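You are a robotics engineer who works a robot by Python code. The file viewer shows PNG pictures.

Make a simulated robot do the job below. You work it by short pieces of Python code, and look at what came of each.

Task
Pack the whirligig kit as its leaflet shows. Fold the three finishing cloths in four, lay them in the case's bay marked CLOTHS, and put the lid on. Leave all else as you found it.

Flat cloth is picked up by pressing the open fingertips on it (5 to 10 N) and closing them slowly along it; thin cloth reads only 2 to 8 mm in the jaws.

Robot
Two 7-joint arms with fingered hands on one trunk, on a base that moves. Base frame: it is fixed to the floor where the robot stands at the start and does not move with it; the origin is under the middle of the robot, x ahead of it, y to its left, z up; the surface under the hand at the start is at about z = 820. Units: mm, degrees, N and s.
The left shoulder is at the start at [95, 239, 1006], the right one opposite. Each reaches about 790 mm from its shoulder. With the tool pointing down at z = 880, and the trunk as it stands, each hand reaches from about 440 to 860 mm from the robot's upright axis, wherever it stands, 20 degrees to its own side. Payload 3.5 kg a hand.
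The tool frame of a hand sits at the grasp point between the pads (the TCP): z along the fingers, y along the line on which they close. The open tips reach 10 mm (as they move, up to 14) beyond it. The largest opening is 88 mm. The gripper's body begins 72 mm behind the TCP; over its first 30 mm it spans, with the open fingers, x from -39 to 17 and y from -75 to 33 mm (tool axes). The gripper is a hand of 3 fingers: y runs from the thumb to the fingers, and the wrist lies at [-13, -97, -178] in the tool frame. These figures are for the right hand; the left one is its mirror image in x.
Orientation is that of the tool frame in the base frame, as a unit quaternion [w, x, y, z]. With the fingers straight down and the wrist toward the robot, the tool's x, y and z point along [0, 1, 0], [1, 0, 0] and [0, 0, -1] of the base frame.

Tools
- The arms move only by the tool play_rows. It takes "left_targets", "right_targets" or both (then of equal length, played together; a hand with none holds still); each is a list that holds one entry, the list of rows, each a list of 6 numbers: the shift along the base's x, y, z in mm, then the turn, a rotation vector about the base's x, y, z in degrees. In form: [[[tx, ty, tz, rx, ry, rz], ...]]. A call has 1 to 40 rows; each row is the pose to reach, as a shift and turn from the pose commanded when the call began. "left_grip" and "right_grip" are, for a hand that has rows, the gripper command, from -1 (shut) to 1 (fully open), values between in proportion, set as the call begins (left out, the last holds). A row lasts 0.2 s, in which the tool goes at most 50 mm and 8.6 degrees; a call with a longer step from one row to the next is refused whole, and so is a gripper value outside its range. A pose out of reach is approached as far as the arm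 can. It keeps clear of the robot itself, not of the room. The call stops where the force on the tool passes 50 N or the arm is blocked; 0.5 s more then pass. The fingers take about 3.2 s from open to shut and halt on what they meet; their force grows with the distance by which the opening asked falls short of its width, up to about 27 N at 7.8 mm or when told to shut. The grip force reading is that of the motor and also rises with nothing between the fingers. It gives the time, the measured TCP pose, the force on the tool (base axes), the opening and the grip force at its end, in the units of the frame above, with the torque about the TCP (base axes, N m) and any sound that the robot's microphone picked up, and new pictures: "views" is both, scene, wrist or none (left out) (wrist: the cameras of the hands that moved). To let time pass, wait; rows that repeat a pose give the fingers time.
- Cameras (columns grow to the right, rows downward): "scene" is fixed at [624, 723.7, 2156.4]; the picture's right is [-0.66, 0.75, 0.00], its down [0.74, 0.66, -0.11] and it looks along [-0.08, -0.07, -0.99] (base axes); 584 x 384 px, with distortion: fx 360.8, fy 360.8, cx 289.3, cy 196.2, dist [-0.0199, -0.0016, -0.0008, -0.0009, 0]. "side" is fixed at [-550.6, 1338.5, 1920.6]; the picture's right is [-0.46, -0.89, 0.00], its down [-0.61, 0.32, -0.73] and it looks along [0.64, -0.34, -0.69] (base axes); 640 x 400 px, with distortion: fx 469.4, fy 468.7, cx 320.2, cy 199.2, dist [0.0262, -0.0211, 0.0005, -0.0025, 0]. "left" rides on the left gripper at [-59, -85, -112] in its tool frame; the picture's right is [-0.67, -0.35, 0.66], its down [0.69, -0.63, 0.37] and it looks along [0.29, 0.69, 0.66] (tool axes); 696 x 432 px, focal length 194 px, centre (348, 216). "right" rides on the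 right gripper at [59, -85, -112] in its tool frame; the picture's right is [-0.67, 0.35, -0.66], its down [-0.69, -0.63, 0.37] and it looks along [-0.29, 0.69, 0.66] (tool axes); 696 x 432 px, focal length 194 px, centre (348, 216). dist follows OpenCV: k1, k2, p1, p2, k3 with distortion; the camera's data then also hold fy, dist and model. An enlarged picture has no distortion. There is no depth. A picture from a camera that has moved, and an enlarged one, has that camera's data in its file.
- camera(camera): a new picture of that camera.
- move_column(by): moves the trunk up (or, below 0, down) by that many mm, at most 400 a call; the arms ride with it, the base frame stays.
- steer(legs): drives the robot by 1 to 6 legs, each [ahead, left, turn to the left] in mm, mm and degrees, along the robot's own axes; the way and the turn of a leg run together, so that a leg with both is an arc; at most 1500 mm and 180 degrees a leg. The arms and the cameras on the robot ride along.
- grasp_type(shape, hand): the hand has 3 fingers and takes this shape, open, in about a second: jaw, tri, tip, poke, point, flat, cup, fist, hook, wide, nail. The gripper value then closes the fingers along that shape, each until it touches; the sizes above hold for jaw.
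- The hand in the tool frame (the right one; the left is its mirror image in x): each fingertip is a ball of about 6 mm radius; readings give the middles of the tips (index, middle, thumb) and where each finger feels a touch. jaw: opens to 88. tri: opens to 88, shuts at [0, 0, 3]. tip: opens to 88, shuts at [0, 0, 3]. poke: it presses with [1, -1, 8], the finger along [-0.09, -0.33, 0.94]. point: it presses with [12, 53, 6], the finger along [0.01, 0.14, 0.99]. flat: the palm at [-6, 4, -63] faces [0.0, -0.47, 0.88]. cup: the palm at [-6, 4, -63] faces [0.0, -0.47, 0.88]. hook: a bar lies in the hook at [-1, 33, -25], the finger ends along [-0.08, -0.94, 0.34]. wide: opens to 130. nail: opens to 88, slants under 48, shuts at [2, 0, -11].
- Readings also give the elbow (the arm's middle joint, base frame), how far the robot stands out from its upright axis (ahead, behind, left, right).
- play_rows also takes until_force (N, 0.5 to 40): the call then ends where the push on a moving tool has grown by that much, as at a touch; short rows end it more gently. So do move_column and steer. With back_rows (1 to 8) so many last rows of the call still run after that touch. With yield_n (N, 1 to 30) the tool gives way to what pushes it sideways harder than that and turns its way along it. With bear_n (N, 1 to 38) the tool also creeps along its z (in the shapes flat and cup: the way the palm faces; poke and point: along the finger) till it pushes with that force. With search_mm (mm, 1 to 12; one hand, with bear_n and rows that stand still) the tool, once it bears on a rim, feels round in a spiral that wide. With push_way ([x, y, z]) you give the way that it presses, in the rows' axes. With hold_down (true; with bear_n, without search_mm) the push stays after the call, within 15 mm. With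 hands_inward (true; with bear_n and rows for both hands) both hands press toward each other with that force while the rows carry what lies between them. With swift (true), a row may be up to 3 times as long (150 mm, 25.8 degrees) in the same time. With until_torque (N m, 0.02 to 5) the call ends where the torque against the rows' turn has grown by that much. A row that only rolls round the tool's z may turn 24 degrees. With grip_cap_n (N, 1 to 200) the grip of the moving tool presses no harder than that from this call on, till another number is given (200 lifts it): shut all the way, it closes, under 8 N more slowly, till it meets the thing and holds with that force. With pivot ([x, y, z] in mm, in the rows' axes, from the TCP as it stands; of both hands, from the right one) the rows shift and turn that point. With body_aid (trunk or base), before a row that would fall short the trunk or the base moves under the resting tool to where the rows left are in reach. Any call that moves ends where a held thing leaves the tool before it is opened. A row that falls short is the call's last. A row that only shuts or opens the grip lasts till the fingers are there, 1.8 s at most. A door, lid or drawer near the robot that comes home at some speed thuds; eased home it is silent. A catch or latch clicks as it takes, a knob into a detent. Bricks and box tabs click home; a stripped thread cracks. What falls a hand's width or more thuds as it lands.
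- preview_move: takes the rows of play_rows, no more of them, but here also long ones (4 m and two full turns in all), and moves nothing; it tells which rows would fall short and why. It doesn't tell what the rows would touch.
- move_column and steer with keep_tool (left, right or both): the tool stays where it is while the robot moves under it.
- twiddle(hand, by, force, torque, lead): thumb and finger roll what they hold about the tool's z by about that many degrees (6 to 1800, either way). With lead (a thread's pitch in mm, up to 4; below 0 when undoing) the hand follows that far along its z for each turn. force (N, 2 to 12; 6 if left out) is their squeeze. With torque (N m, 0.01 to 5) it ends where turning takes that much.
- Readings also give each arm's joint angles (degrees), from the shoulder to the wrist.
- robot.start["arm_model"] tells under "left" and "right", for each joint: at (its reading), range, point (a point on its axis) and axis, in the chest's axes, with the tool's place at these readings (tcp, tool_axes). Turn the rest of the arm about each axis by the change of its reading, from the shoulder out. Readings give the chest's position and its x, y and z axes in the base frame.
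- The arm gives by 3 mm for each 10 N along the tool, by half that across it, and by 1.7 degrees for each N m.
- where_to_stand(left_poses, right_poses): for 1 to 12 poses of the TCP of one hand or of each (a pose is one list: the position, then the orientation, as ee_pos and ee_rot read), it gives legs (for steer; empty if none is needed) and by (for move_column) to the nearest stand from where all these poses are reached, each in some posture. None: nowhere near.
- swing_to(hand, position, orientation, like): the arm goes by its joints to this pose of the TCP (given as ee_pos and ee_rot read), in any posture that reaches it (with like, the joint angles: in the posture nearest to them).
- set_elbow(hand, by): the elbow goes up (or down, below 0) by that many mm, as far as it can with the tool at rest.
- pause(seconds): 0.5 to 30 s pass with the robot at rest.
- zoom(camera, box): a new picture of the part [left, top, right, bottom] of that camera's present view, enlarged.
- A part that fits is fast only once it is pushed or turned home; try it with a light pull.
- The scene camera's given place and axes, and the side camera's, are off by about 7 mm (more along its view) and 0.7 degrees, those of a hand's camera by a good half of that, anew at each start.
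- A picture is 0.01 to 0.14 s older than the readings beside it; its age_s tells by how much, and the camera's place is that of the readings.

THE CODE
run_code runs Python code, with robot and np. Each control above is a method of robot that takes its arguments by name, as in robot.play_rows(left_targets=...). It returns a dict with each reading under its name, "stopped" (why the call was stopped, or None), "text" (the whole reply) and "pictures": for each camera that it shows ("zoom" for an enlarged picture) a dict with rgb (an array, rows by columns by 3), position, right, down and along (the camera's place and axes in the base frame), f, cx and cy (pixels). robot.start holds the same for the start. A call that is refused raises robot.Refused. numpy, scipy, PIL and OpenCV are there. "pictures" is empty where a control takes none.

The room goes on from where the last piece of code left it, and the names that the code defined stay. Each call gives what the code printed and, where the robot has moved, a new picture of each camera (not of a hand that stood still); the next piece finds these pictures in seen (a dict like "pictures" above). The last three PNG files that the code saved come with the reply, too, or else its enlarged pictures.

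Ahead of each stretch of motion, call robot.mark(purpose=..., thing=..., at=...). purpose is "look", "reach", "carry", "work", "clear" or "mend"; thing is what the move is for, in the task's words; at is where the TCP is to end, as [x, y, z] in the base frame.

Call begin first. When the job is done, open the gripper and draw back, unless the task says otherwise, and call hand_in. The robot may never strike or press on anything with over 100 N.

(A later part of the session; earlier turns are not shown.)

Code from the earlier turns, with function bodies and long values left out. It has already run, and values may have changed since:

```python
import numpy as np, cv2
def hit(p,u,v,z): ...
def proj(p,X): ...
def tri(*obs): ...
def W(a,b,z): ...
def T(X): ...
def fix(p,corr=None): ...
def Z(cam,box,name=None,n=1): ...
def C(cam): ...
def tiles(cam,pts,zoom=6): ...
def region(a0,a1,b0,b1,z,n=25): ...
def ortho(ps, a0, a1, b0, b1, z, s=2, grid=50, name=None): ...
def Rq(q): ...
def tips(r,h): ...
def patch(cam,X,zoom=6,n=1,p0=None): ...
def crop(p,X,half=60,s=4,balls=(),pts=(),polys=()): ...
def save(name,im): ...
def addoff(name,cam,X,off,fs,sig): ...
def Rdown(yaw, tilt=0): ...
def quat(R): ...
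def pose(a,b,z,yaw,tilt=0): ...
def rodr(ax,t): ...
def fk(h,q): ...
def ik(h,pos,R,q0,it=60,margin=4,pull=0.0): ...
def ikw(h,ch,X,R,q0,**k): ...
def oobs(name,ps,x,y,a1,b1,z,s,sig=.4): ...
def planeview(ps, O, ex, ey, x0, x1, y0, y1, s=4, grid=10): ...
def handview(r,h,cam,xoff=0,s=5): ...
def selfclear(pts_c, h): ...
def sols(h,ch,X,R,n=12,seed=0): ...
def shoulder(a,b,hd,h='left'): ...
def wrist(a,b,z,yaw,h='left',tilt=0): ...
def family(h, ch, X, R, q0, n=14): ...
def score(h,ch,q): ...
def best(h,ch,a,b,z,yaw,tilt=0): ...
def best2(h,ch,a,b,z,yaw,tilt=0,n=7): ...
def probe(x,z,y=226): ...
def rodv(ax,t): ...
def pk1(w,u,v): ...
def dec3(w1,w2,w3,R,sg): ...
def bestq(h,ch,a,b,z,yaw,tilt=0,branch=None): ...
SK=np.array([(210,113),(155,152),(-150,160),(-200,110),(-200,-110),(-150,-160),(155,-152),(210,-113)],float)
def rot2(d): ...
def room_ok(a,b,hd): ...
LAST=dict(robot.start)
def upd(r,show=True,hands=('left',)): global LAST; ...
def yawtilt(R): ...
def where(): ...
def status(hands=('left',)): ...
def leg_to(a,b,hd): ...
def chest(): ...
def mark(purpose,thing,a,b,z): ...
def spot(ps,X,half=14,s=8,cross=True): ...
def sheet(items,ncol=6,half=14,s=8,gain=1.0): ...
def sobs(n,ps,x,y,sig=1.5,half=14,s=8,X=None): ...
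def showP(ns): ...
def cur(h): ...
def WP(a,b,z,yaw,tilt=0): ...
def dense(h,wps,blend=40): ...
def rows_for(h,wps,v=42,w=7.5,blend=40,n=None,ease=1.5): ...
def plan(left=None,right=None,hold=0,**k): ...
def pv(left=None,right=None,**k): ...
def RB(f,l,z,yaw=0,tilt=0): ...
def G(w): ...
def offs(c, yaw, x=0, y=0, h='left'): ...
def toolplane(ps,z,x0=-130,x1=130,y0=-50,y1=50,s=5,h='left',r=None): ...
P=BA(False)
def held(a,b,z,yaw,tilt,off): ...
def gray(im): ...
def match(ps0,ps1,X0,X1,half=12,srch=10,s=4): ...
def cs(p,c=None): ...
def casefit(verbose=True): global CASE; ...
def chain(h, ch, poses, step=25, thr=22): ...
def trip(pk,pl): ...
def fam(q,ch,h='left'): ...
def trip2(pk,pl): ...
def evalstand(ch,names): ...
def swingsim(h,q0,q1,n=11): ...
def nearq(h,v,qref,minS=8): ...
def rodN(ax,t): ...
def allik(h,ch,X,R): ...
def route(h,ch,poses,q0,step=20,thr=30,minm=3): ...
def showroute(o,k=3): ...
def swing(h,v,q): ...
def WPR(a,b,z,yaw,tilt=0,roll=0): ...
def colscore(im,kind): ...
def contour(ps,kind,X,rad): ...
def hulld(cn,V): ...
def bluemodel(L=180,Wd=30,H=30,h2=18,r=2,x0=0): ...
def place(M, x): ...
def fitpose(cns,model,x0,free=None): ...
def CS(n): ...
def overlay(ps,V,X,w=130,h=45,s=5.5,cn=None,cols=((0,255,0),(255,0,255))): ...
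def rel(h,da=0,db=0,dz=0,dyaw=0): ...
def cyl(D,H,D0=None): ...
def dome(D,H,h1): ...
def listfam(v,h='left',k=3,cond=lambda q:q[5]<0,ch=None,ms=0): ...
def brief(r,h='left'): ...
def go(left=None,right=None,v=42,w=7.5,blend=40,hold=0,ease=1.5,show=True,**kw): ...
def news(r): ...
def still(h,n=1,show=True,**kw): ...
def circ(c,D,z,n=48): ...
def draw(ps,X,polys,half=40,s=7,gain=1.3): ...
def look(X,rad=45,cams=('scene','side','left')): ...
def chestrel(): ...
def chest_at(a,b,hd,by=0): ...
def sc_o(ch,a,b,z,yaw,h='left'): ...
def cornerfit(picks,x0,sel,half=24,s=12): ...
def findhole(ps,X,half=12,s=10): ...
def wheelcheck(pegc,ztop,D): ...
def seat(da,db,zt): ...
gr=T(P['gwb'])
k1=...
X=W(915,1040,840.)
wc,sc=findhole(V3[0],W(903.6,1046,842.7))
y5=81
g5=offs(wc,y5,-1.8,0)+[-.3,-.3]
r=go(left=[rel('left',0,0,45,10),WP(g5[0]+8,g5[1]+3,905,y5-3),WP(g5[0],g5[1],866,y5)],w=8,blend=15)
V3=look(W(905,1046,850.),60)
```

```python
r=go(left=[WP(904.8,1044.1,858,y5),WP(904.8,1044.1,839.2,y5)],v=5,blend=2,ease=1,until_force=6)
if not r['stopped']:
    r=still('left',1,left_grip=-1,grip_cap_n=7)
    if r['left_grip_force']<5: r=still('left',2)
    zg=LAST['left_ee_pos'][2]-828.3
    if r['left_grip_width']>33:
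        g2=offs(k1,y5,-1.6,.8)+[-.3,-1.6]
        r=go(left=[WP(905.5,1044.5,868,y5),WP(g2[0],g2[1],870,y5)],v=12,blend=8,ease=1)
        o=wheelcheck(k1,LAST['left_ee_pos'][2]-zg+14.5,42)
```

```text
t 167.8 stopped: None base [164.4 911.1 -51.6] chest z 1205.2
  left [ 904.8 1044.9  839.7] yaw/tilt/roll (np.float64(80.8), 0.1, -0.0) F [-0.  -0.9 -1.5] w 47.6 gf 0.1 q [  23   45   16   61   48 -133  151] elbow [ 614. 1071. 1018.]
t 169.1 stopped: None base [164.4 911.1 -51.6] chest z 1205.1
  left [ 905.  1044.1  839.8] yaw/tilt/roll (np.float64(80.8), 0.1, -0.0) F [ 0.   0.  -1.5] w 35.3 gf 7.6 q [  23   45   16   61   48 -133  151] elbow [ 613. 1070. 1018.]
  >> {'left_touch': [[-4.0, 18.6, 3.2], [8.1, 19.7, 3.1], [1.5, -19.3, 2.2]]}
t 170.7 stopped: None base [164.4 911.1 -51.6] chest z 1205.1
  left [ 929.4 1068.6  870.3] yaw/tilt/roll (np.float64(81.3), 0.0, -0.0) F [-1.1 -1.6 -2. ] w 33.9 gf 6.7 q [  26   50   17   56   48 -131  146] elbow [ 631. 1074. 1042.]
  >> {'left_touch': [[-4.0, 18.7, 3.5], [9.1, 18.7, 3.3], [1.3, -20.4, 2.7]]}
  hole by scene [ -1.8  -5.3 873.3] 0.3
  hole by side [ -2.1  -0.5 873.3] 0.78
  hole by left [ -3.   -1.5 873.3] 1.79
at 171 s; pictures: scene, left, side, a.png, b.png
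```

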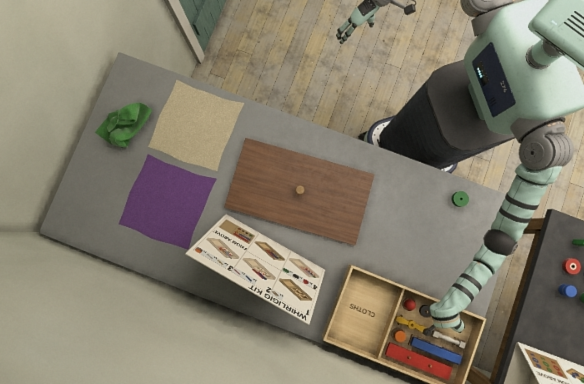

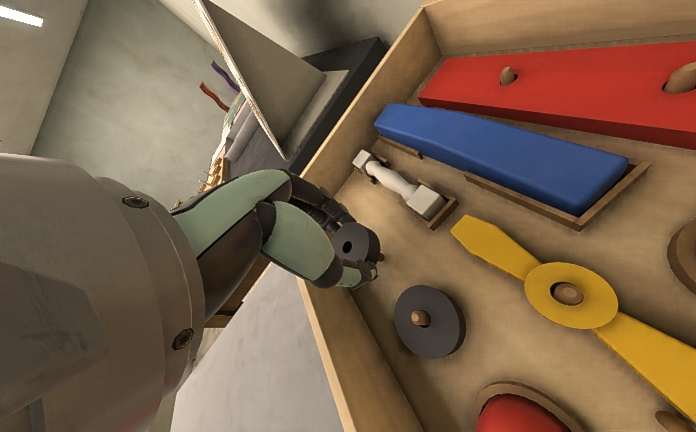

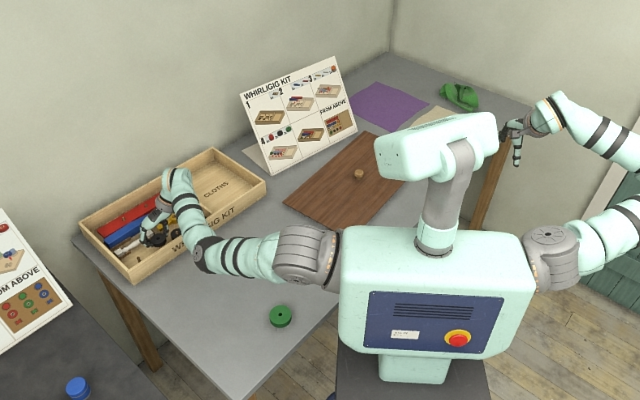

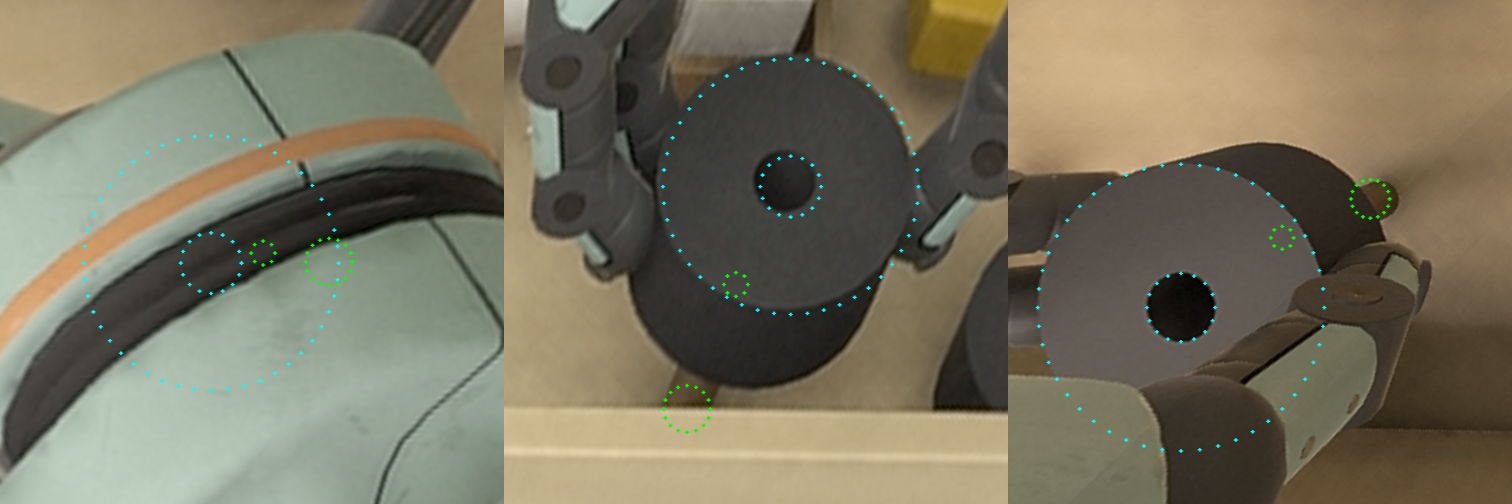

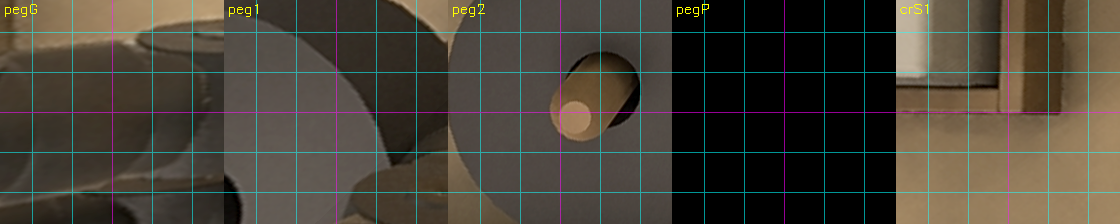

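```python
mark('carry','second black wheel',931,1068,840)
ok=seat(2.3,0,828.3+zg)
if ok:
    mark('clear','second black wheel',925,1068,915)
    r=still('left',1,left_grip=G(47),show=False)
    r=go(left=[rel('left',0,0,35)],v=24,ease=1)
    y3=-145; gg=offs(gr,y3,-1.8,.8)
    for mid in [(800,1050,-30),(880,1060,-10)]:
        wps=[WP(925,1068,925,70),WP(mid[0],mid[1],930,mid[2]),WP(gg[0]+40,gg[1]+5,890,y3+8),WP(gg[0],gg[1],858,y3)]
        rr=pv(left=wps+[WP(gg[0],gg[1],833,y3)],w=8)
    for y in range(0,181,20): print(y,round(bestq('left',chest(),gr[0],gr[1],833,y,branch=-1)[0]),end='; ')
```

```text
t 172.6 stopped: None base [164.4 911.1 -51.6] chest z 1205.2
  left [ 932.2 1068.2  839.5] yaw/tilt/roll (np.float64(81.3), 0.1, -0.0) F [-0.3 -0.7 -0.9] w 33.9 gf 7.0 q [  27   50   12   49   45 -121  143] elbow [ 632. 1067. 1043.]
  >> {'left_touch': [[-3.8, 18.5, 2.9], [8.9, 18.6, 3.4], [0.6, -19.9, 2.0]]}
t 174.9 stopped: None base [164.4 911.1 -51.6] chest z 1203.9
  left [ 932.2 1068.8  874. ] yaw/tilt/roll (np.float64(81.3), -0.0, -0.1) F [-0.7 -1.1 -2.7] w 48.2 gf 0.0 q [  26   51   15   55   50 -131  146] elbow [ 633. 1075. 1046.]
31 rows: left hand would fall short: row 24 (row 24: joint 1, 4 at its end (1 is at the shoulder); short by 18.0 mm and 284.0 degrees; another posture of the arm reaches the last pose; with body_aid the robot looks for a place from which the rows are in reach)
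31 rows: left hand would fall short: row 24 (row 24: joint 1, 4 at its end (1 is at the shoulder); short by 19.0 mm and 272.0 degrees; another posture of the arm reaches the last pose; with body_aid the robot looks for a place from which the rows are in reach)
0 -99; 20 -83; 40 -8; 60 -1; 80 5; 100 11; 120 18; 140 23; 160 27; 180 28;
at 175 s; pictures: scene, left, side
```

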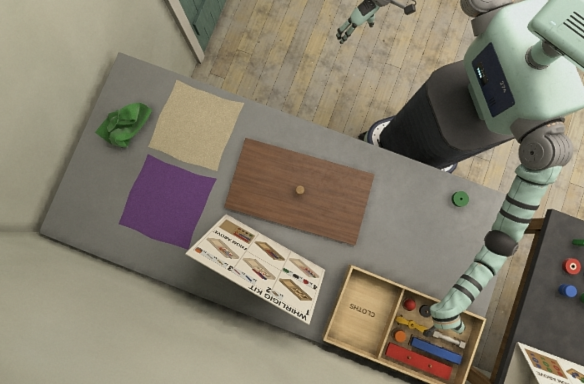

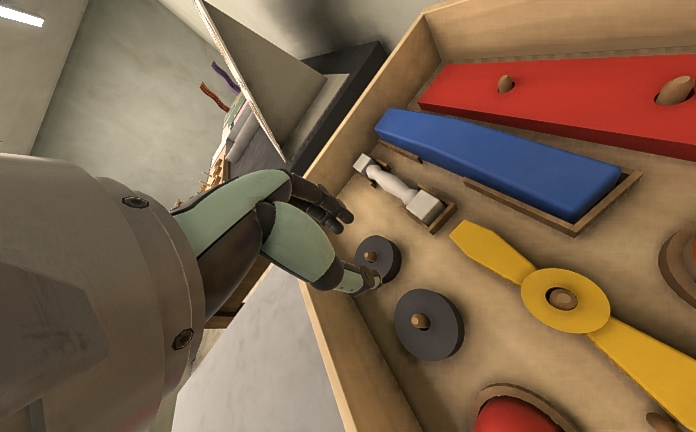

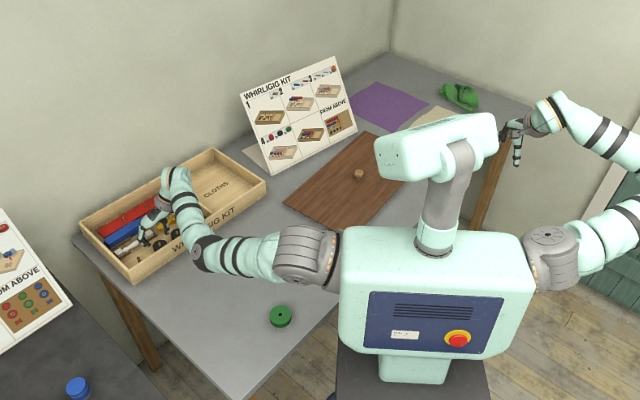

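```python
_rows_for=rows_for
def rows_for(h,wps,**k):
    R=np.array(_rows_for(h,wps,**k)); prev=np.zeros(3)
    for r_ in R:
        v=r_[3:]; n=np.linalg.norm(v)
        if n>1e-6:
            alt=v*(1-360/n)
            if np.linalg.norm(alt-prev)<np.linalg.norm(v-prev): r_[3:]=alt
        prev=r_[3:].copy()
    return R.tolist()
k3=cs(T(P['pegG'])); y4=-40
for yy in (-145,-160):
    pv(left=[WP(925,1068,925,70),WP(800,1050,930,-30),WP(gg[0]+40,gg[1]+5,890,yy+8),WP(gg[0],gg[1],833,yy)],w=8)
for yy in (130,150):
    pv(left=[WP(925,1068,925,85),WP(gg[0]+40,gg[1]+5,890,yy-3),WP(gg[0],gg[1],833,yy)],w=8)
    pv(left=[WP(925,1068,925,85),WP(gg[0]+40,gg[1]+5,890,yy-3),WP(gg[0],gg[1],833,yy),WP(gg[0]+20,gg[1],875,yy),WP(800,1090,925,30),WP(k3[0],k3[1],920,y4),WP(k3[0],k3[1],841,y4)],w=16,v=70)
    showroute(route('left',chest(),[(932,1068,874,81),(925,1068,925,85),(gg[0]+40,gg[1]+5,890,yy-3),(gg[0],gg[1],833,yy)],LAST['left_joint angles']),6)
```

```text
31 rows: every row is in reach
33 rows: every row is in reach
14 rows: left hand would fall short: row 10, 11, 12, 13, 14 (row 10: the arm would meet the robot's body; short by 27.0 mm and 3.0 degrees; another posture of the arm reaches the last pose; with body_aid the robot looks for a place from which the rows are in reach)
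21 rows: left hand would fall short: row 6, 7, 8, 9, 10, 11, 12 (row 6: the arm would meet the robot's body; short by 31.0 mm and 3.0 degrees; another posture of the arm reaches the last pose; with body_aid the robot looks for a place from which the rows are in reach)
breaks at [ 532.5 1005.8  890.   127. ]
14 rows: left hand would fall short: row 13, 14 (row 13: the arm would meet the robot's body; short by 32.0 mm and 2.0 degrees; another posture of the arm reaches the last pose; with body_aid the robot looks for a place from which the rows are in reach)
22 rows: left hand would fall short: row 8, 9 (row 8: the arm would meet the robot's body; short by 31.0 mm and 3.0 degrees; another posture of the arm reaches the last pose; with body_aid the robot looks for a place from which the rows are in reach)
breaks at [ 492.5 1000.8  833.   150. ]
at 175 s; pictures: scene, side
```

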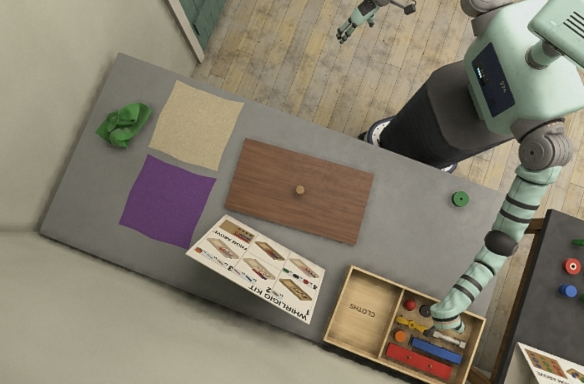

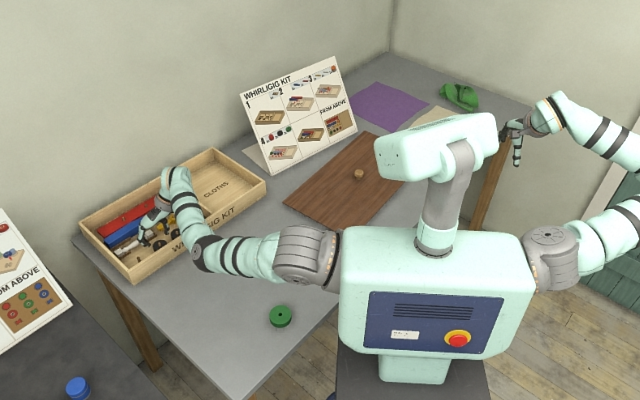

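```python
mark('reach','green wheel',gg[0],gg[1],833)
r=go(left=[WP(925,1068,925,70),WP(800,1050,930,-30),WP(gg[0]+40,gg[1]+5,890,y3+8),WP(gg[0],gg[1],858,y3)],left_grip=G(71),w=8.2)
Lk=look(P['gwb'],40,('left',))[0]; hh,sc=findhole(Lk,P['gwb']); print(hh-gr,sc); ok=sc>.4 and np.abs(hh-gr).max()<4 and not r['stopped']
if ok:
    gg=offs(hh,y3,-1.8,.8)
    r=go(left=[WP(gg[0],gg[1],833,y3)],v=12)
    r=still('left',1,left_grip=-1,grip_cap_n=8)
    if r['left_grip_force']<6: r=still('left',2)
    zg=LAST['left_ee_pos'][2]-820.5; print(r['left_fingertips'])
    Lk=look(P['gwb'],40,('left',))[0]; hh,sc=findhole(Lk,P['gwb']); X0,R0=cur('left'); print('in hand',R0.inv().apply(W(*hh)-X0))
```

```text
t 181.4 stopped: None base [164.5 911.2 -51.6] chest z 1204.9
  left [ 491.8 1000.1  858.6] yaw/tilt/roll (np.float64(-145.2), -0.1, 0.1) F [0.  0.1 0.8] w 73.1 gf 0.0 q [-40  49  15 136 116 -98 -52] elbow [ 445. 1299. 1066.]
[ 1.1 -0.8  0. ] 1.3243591785430908
t 182.4 stopped: None base [164.4 911.1 -51.6] chest z 1203.4
  left [492.8 999.8 833. ] yaw/tilt/roll (np.float64(-145.1), -0.1, 0.1) F [-0.6 -1.  -0.8] w 73.1 gf 0.1 q [-38  46  12 133 112 -98 -55] elbow [ 436. 1293. 1048.]
t 184.3 stopped: None base [164.4 911.1 -51.6] chest z 1203.5
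  left [ 492.8 1000.   833. ] yaw/tilt/roll (np.float64(-145.1), -0.1, 0.1) F [-0.7 -0.9 -0.7] w 50.4 gf 8.1 q [-38  46  12 133 112 -98 -55] elbow [ 436. 1293. 1049.]
  >> {'left_touch': [[-3.2, 26.4, 3.4], [7.4, 27.6, 3.8], [-1.5, -29.0, 1.2]]}
[[-5.4, 31.1, 2.9], [9.0, 31.2, 3.1], [0.0, -33.6, 3.0]]
in hand [ 1.6 -0.3 -5.4]
at 184 s; pictures: scene, left, side, 725_zoom.png, 729_zoom.png
```

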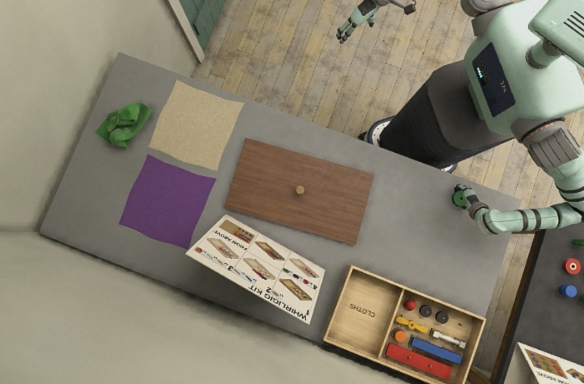

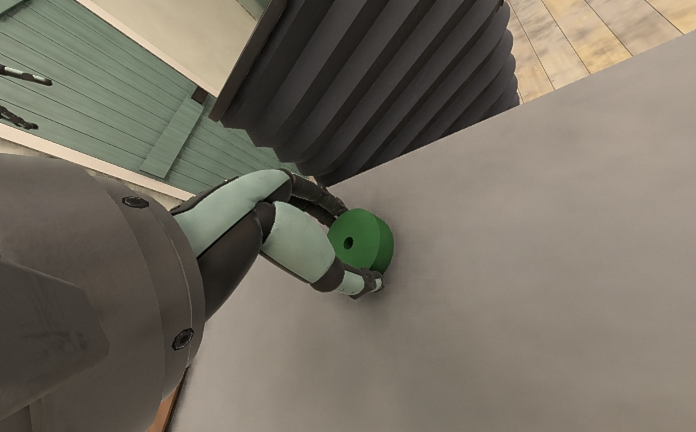

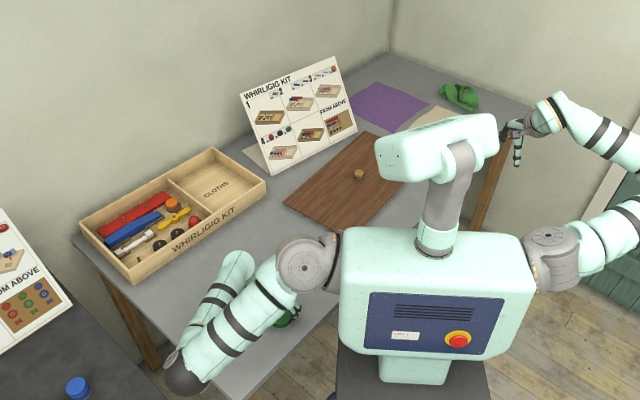

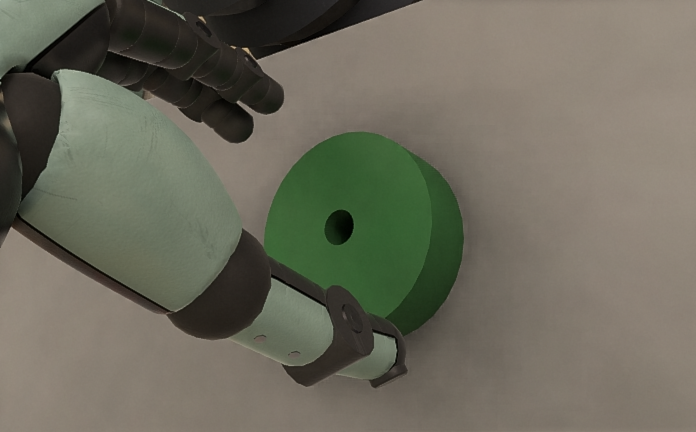

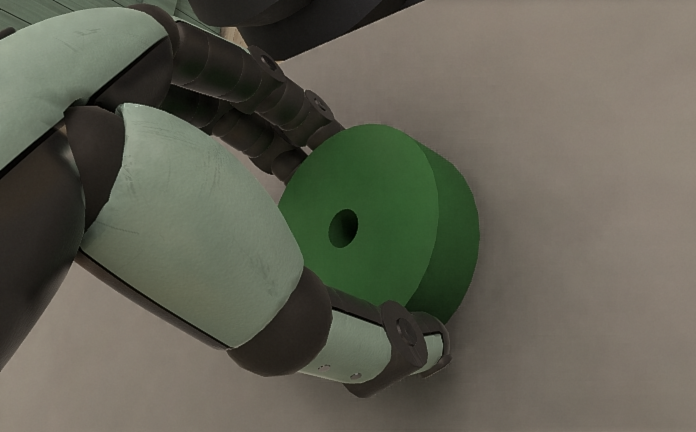

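```python
g2=offs(k3,y4,-1.6,.5)+[-.4,-.4]
wps=[WP(gg[0]+15,gg[1]+2,872,y3+2),WP(780,1090,925,-75),WP(g2[0]-5,g2[1]-2,920,y4),WP(g2[0],g2[1],873,y4)]
rr=pv(left=wps+[WP(g2[0],g2[1],841,y4)])
mark('carry','green wheel',g2[0],g2[1],841)
if 'every row' in rr['text']:
    r=go(left=wps,v=38,blend=28,w=8)
    o=wheelcheck(k3,LAST['left_ee_pos'][2]-zg+18,58)
```

```text
18 rows: every row is in reach
t 188.2 stopped: None base [164.5 911.2 -51.6] chest z 1204.7
  left [ 928.2 1138.7  872.6] yaw/tilt/roll (np.float64(-40.1), 0.1, -0.3) F [ 0.4 -0.3 -1. ] w 49.8 gf 7.7 q [-11  64  28  58 104 -65 -22] elbow [ 577. 1228. 1085.]
  >> {'left_touch': [[-3.7, 26.9, 3.3], [8.5, 27.2, 3.1], [-0.2, -28.6, 1.3]]}
  hole by scene [  0.4  -0.4 878.1] 1.64
  hole by side [ -0.2  -4.9 878.1] 0.31
  hole by left [ -0.2  -0.9 878.1] 0.85
at 188 s; pictures: scene, left, side, a.png, b.png
```

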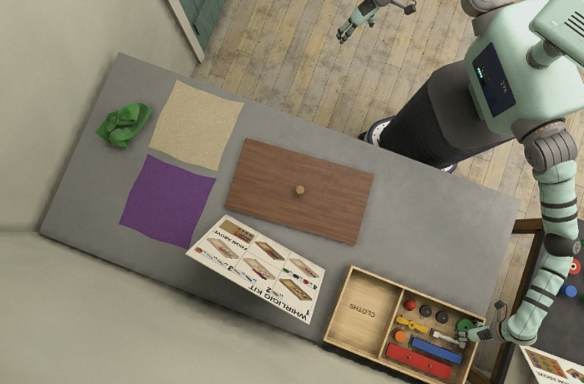

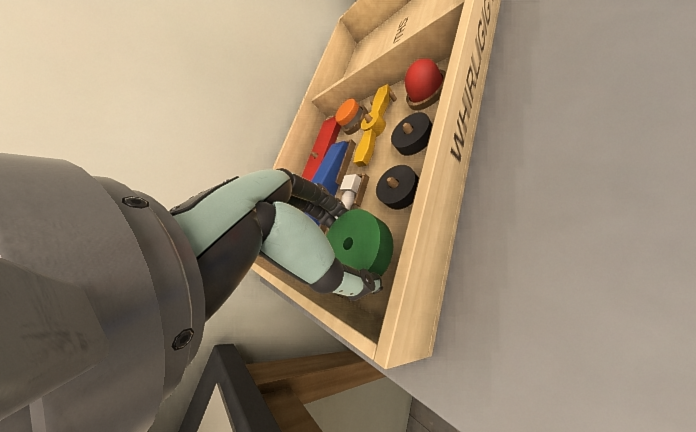

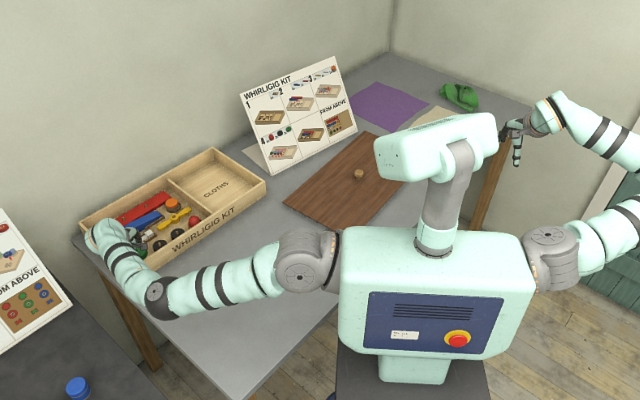

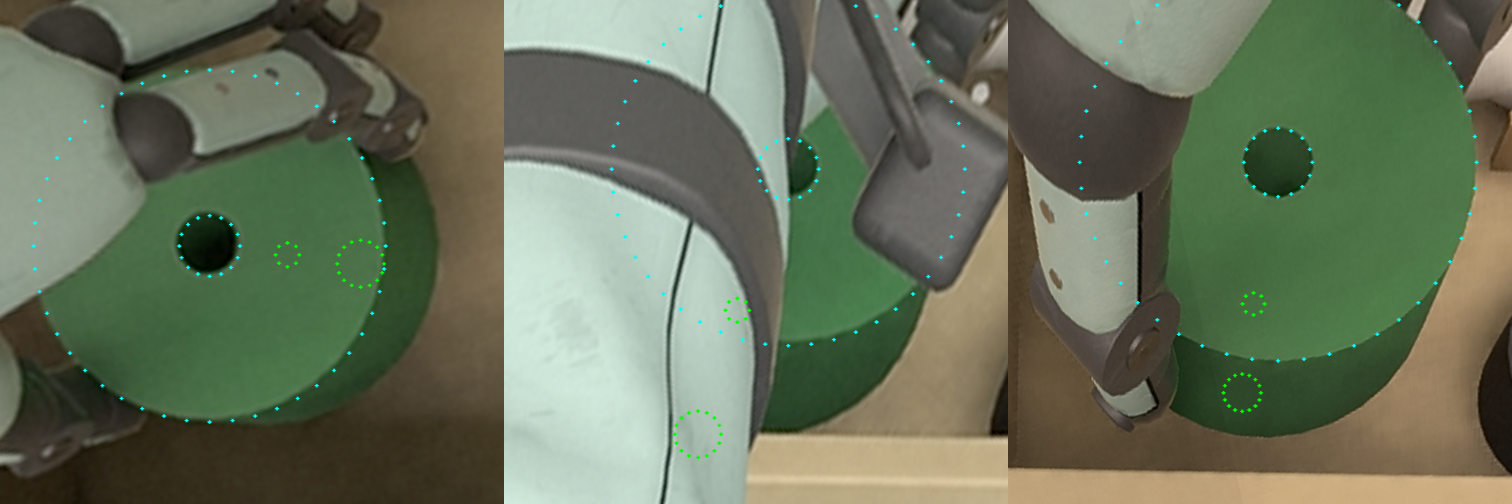

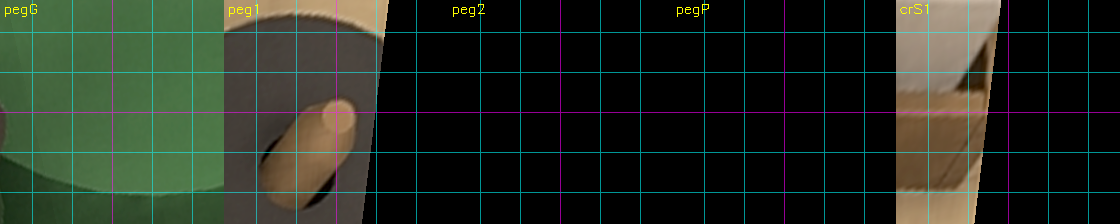

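```python
ok=seat(-.3,.5,828.3+zg)
if ok:
    mark('clear','green wheel',900,1130,930)
    r=still('left',1,left_grip=G(62),show=False)
    r=go(left=[rel('left',0,0,60),WP(850,1130,940,-35)],v=30,blend=15)
ps=casefit(); ortho(ps,860,1160,670,1210,840,2.8,0,'a.png')
SCc=tiles('scene',region(400,1170,-440,200,825,30)); SDc=tiles('side',region(400,1170,-440,200,825,30))
save('b.png',np.clip(255*(ortho(SCc,400,1170,-450,250,822,1.7,50)/255.)**.75,0,255).astype(np.uint8))
```

```text
t 190.2 stopped: None base [164.4 911.1 -51.6] chest z 1204.7
  left [ 928.6 1139.5  840.5] yaw/tilt/roll (np.float64(-40.1), 0.1, -0.3) F [-1.  -0.9  0. ] w 51.0 gf 7.4 q [ -7  61  26  53 103 -63 -27] elbow [ 578. 1214. 1069.]
  >> {'left_touch': [[-3.8, 26.9, 3.9], [8.5, 26.9, 2.6], [-0.6, -29.3, 3.9]]}
t 193.4 stopped: None base [164.4 911.1 -51.6] chest z 1203.5
  left [ 850.1 1129.2  940.2] yaw/tilt/roll (np.float64(-34.9), 0.1, 0.2) F [ 1.1 -1.6 -1.7] w 61.9 gf 0.0 q [-39  63  43  93  97 -63   7] elbow [ 508. 1299. 1126.]
case [4.27, -0.04, -0.55] n 6 res 0.17
at 193 s; pictures: scene, left, side, a.png, b.png
```

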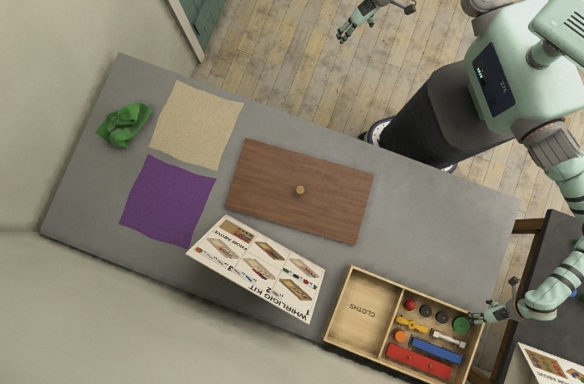

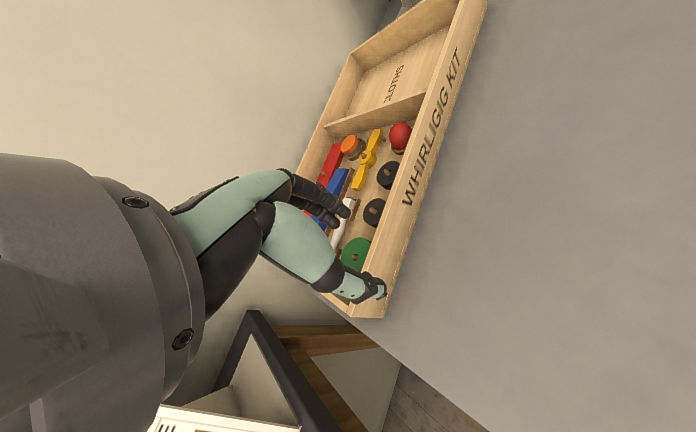

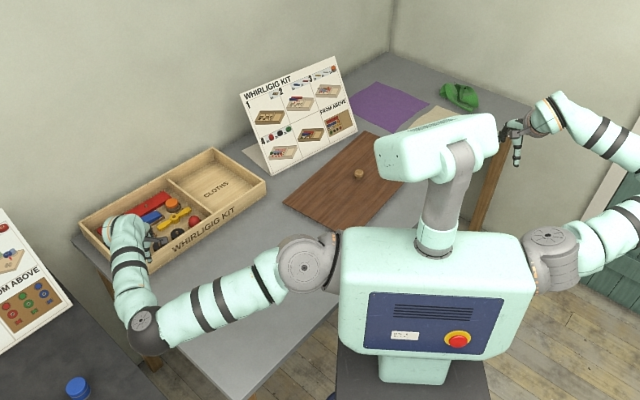

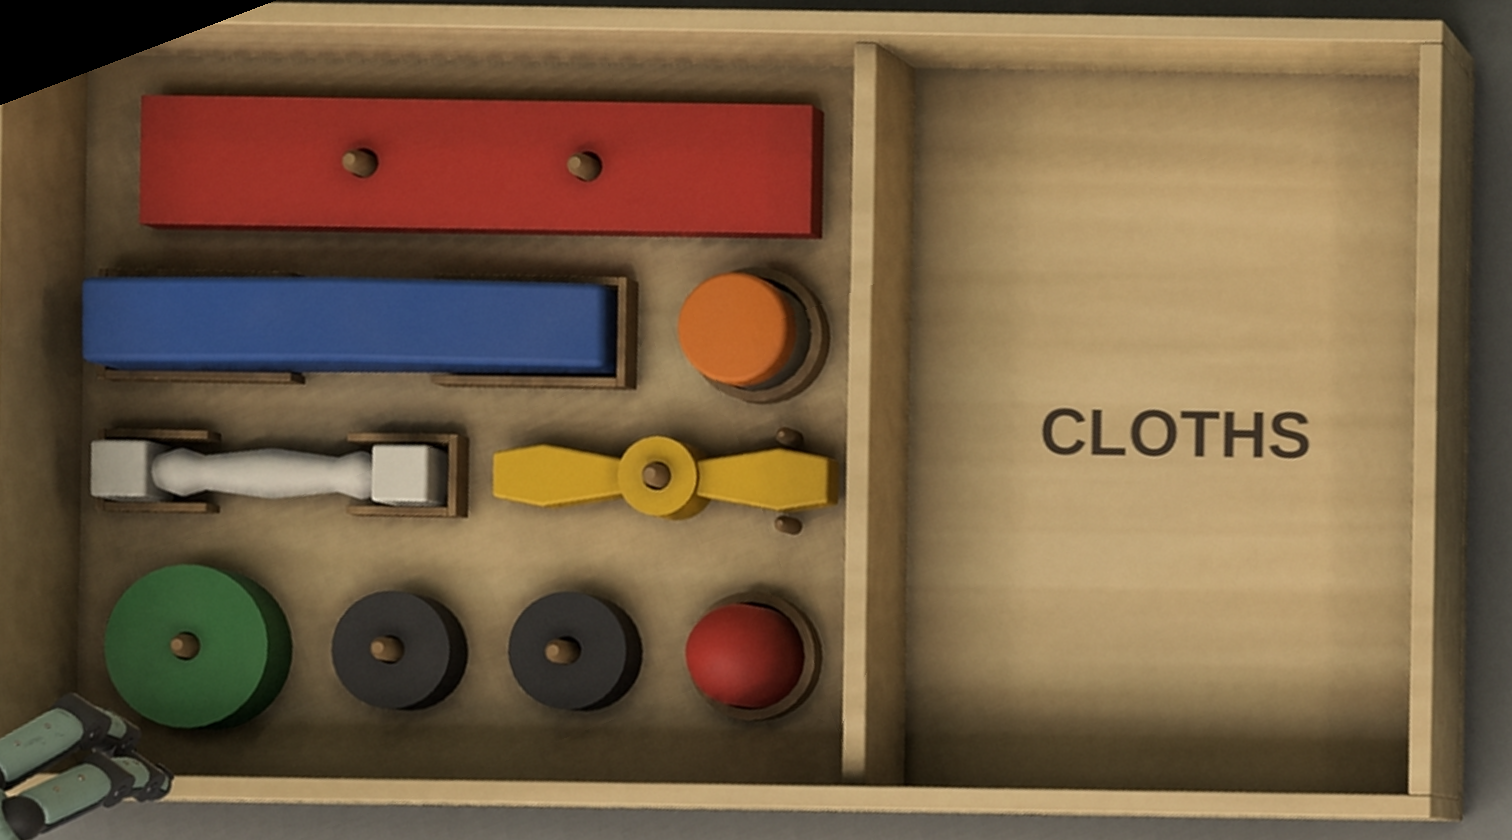

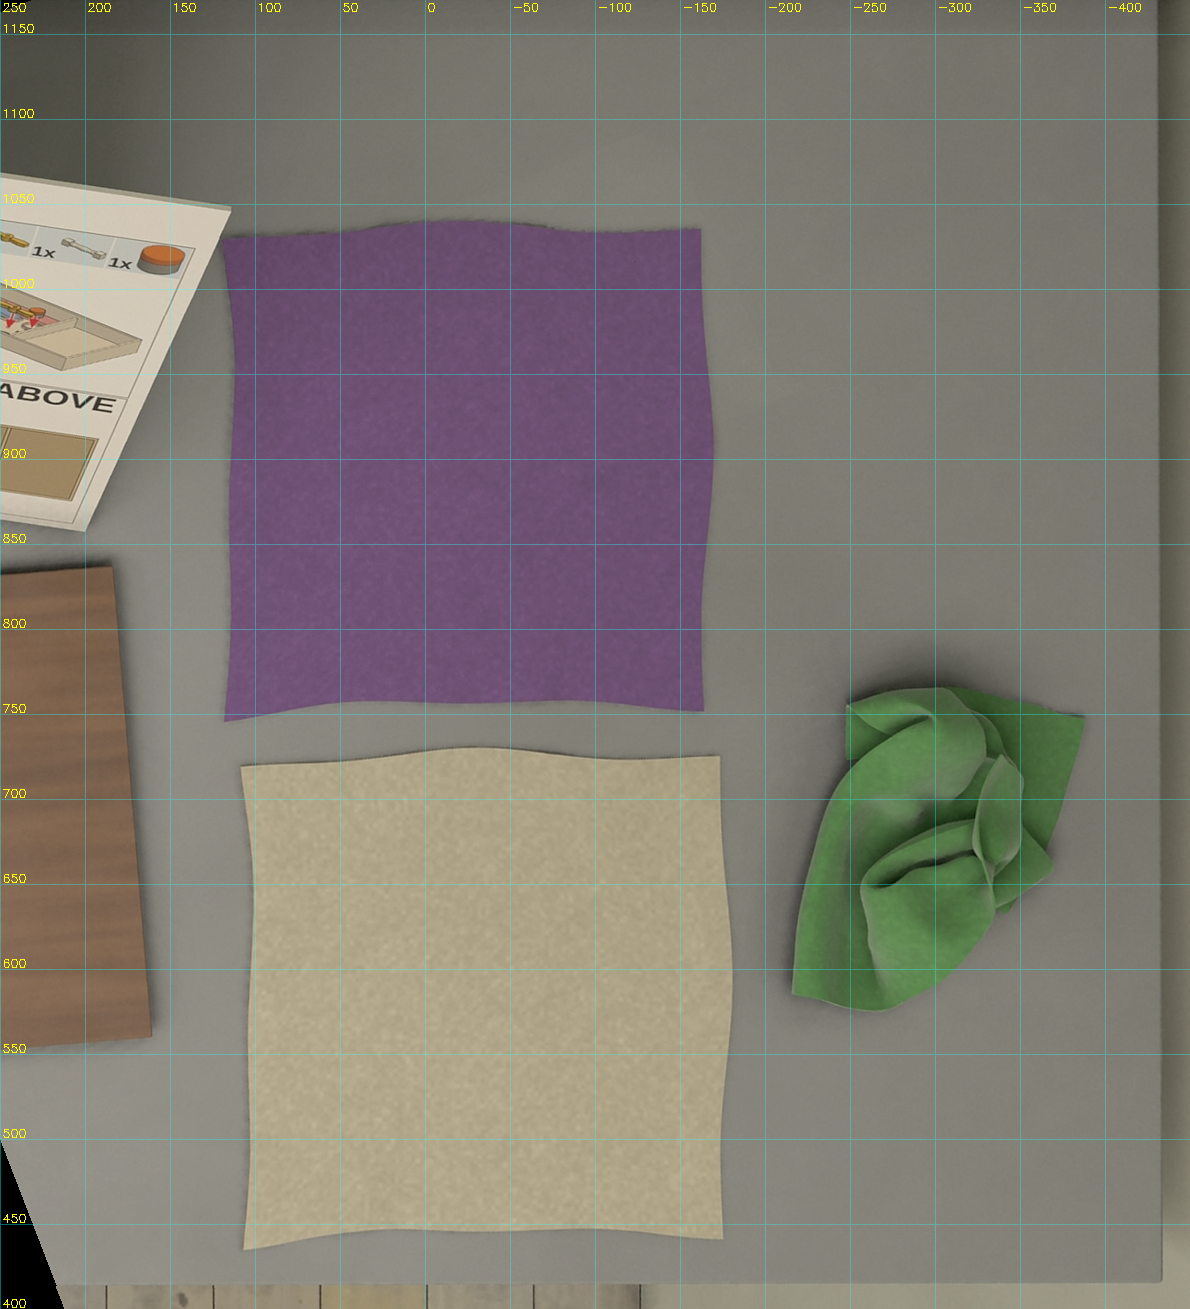

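```python
q=fix(C('scene')); q2=fix(C('side'))
print('wall foot',[T(hit(q,u,v,0)) for u,v in [(187,80),(203,62),(225,15)]],T(hit(q2,553,280,0)),T(hit(q2,530,245,0)))
X,e=tri((q,185.5,252),(q2,333.5,56)); print('leaflet top right',T(X),e); X,e=tri((q,309,323),(q2,238.5,93)); print('top left',T(X),e)
MIR=np.array([1,1,-1,1,-1,-1,-1])
def sc2(h,ch,a,b,z,yaw,tilt=0,ret=False):
    Q,S,E=allik(h,ch,W(a,b,z),Rdown(yaw,tilt))
    if len(Q)==0: return (-99,None,None) if ret else -99
    Et=T(E); Qm=Q if h=='left' else Q*MIR
    S=np.minimum(S,(Et[:,1]+385)/2); k=(Qm[:,5]<0)&(Qm[:,1]>12)&(Qm[:,0]<115)&(Qm[:,2]>-80)&(Qm[:,4]>-70)
    if not k.any(): return (-99,None,None) if ret else -99
    i=np.where(k)[0][S[k].argmax()]
    return (S[i],Q[i],Et[i]) if ret else S[i]
def search(poses,a0s,b0s,hds,bys,top=8):
    R_=[]
    for by in bys:
        for hd in hds:
            for a0 in a0s:
                if (SK@rot2(hd).T)[:,0].max()+a0>392: continue
                for b0 in b0s:
                    ch=chest_at(a0,b0,hd,by); ch=(ch[0]+ch[1][:,0]*(15 if by>140 else 0),ch[1]); s=[]
                    for h,*v in poses:
                        s.append(sc2(h,ch,*v))
                        if s[-1]<0: break
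                    if min(s)>=0: R_.append((min(s),(a0,b0,hd,by),np.round(s).astype(int)))
    for x in sorted(R_,key=lambda x:-x[0])[:top]: print('  ',x[1],x[2])
for yl,yr in [(0,0),(-20,20),(-40,40)]:
    print(yl,yr)
    search([('left',462,88,828,yl),('right',465,-153,828,yr),('left',705,88,840,yl),('right',710,-153,840,yr),('left',583,88,960,yl),('right',583,-153,960,yr),('right',654,-155,830,90),('right',654,88,845,90),('left',654,90,835,-90)],
       [60,100,140,175],[60,110,160],[-15,-5,5],[120,180],5)
```

```text
wall foot [array([ 173.4, -492.8,    0. ]), array([  28.2, -444.1,    0. ]), array([-315. , -433.2,    0. ])] [  18.9 -390.6    0. ] [ 200.5 -534.8    0. ]
leaflet top right [1005.6  180.4 1084.2] [3.2, 3.2]
top left [1066.3  595.4 1088.6] [3.1, 3.1]
0 0
-20 20
   (140, 160, -5, 180) [41  7 41 17 53 24 27 51 44]
   (100, 160, -5, 120) [47  6 46 17 59 16 28 50 48]
   (140, 160, -5, 120) [39  6 49 14 56 19 52 61 53]
   (140, 160, -15, 120) [27  6 63 16 42 19 27 44 63]
-40 40
   (140, 160, -5, 180) [48 27 44 48 58 28 27 51 44]
   (100, 160, -5, 120) [48 26 49 46 64 29 28 50 48]
   (140, 160, -5, 120) [37 26 53 39 60 26 52 61 53]
   (140, 160, -15, 120) [23 26 68 45 42 29 27 44 63]
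   (140, 160, 5, 120) [42 20 37 36 52 27 48 58 38]
at 193 s; pictures: none, as the robot has not moved
```

```python
import inspect
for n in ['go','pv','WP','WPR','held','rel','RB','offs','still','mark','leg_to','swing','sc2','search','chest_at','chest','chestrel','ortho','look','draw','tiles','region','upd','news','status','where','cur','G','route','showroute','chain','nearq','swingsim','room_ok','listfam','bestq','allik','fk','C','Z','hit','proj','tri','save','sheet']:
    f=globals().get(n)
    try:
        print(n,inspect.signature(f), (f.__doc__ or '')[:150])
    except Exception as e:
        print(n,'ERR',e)
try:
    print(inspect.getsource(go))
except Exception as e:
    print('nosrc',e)
print(where()); print(cur('left'),cur('right'))
p=C('scene'); q=C('side')
from PIL import Image
save('sc.png',np.vstack([np.pad(p['rgb'],((0,0),(0,56),(0,0))),q['rgb']]))
```

```text
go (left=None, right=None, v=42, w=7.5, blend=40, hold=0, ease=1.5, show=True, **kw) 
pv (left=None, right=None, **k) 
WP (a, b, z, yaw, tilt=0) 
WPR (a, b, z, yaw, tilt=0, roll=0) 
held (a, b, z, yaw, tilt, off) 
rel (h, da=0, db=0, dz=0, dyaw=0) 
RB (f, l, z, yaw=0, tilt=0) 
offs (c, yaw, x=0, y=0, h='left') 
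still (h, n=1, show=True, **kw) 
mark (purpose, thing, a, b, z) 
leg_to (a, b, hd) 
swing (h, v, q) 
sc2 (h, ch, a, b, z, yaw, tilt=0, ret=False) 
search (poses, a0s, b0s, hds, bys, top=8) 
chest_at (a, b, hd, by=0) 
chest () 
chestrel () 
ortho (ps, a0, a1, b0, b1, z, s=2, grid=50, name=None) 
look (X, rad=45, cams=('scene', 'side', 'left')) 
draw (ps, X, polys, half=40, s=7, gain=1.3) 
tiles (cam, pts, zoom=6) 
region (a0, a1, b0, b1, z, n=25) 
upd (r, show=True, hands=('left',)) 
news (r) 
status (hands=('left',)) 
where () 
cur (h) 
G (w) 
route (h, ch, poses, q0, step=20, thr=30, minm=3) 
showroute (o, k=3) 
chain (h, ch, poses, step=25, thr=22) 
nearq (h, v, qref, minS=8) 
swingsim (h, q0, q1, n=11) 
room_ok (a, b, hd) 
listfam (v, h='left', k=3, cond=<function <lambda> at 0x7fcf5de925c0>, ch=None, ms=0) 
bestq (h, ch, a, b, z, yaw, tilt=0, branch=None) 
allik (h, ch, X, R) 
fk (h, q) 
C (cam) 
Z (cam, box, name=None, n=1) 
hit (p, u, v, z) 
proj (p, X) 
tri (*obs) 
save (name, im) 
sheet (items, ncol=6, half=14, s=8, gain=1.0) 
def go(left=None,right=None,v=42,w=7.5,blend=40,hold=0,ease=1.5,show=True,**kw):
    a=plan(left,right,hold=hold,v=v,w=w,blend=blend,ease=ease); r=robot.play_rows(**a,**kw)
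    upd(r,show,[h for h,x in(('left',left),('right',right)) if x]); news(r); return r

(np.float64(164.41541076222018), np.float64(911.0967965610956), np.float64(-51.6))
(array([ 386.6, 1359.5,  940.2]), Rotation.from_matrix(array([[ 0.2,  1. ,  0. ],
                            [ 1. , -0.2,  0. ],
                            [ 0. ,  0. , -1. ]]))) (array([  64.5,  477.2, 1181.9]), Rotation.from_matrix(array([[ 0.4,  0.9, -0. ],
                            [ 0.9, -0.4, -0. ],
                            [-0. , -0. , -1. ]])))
at 193 s; pictures: sc.png
```

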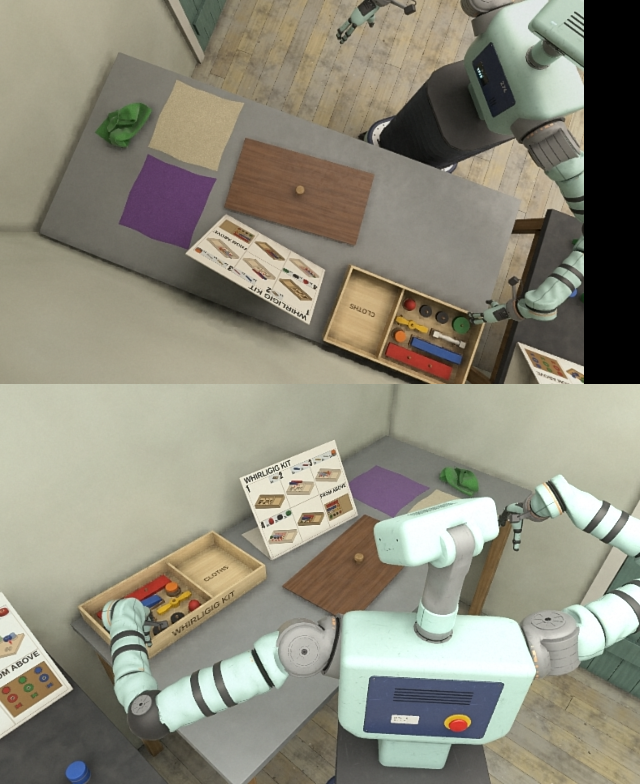

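```python
SCc2=tiles('scene',region(420,1060,-430,200,821),6)
im=ortho(SCc2,410,1070,-440,200,821,s=1.5,grid=50,name='cloths.png')
SDc2=tiles('side',region(500,850,-430,-150,840),6)
print(len(SCc2),len(SDc2))
g=tiles('scene',region(560,780,-410,-200,840),6)
ortho(g,540,800,-430,-170,830,s=3.5,grid=50,name='green.png')
p=C('side'); uv=proj(fix(p),np.array([W(670,-300,840.)])); print(uv)
u,v=uv[0]; Z('side',[u-53,v-33,u+53,v+33],'gside.png');
```

```text
12 2
[[464.1  94.1]]
at 193 s; pictures: cloths.png, green.png, gside.png
```

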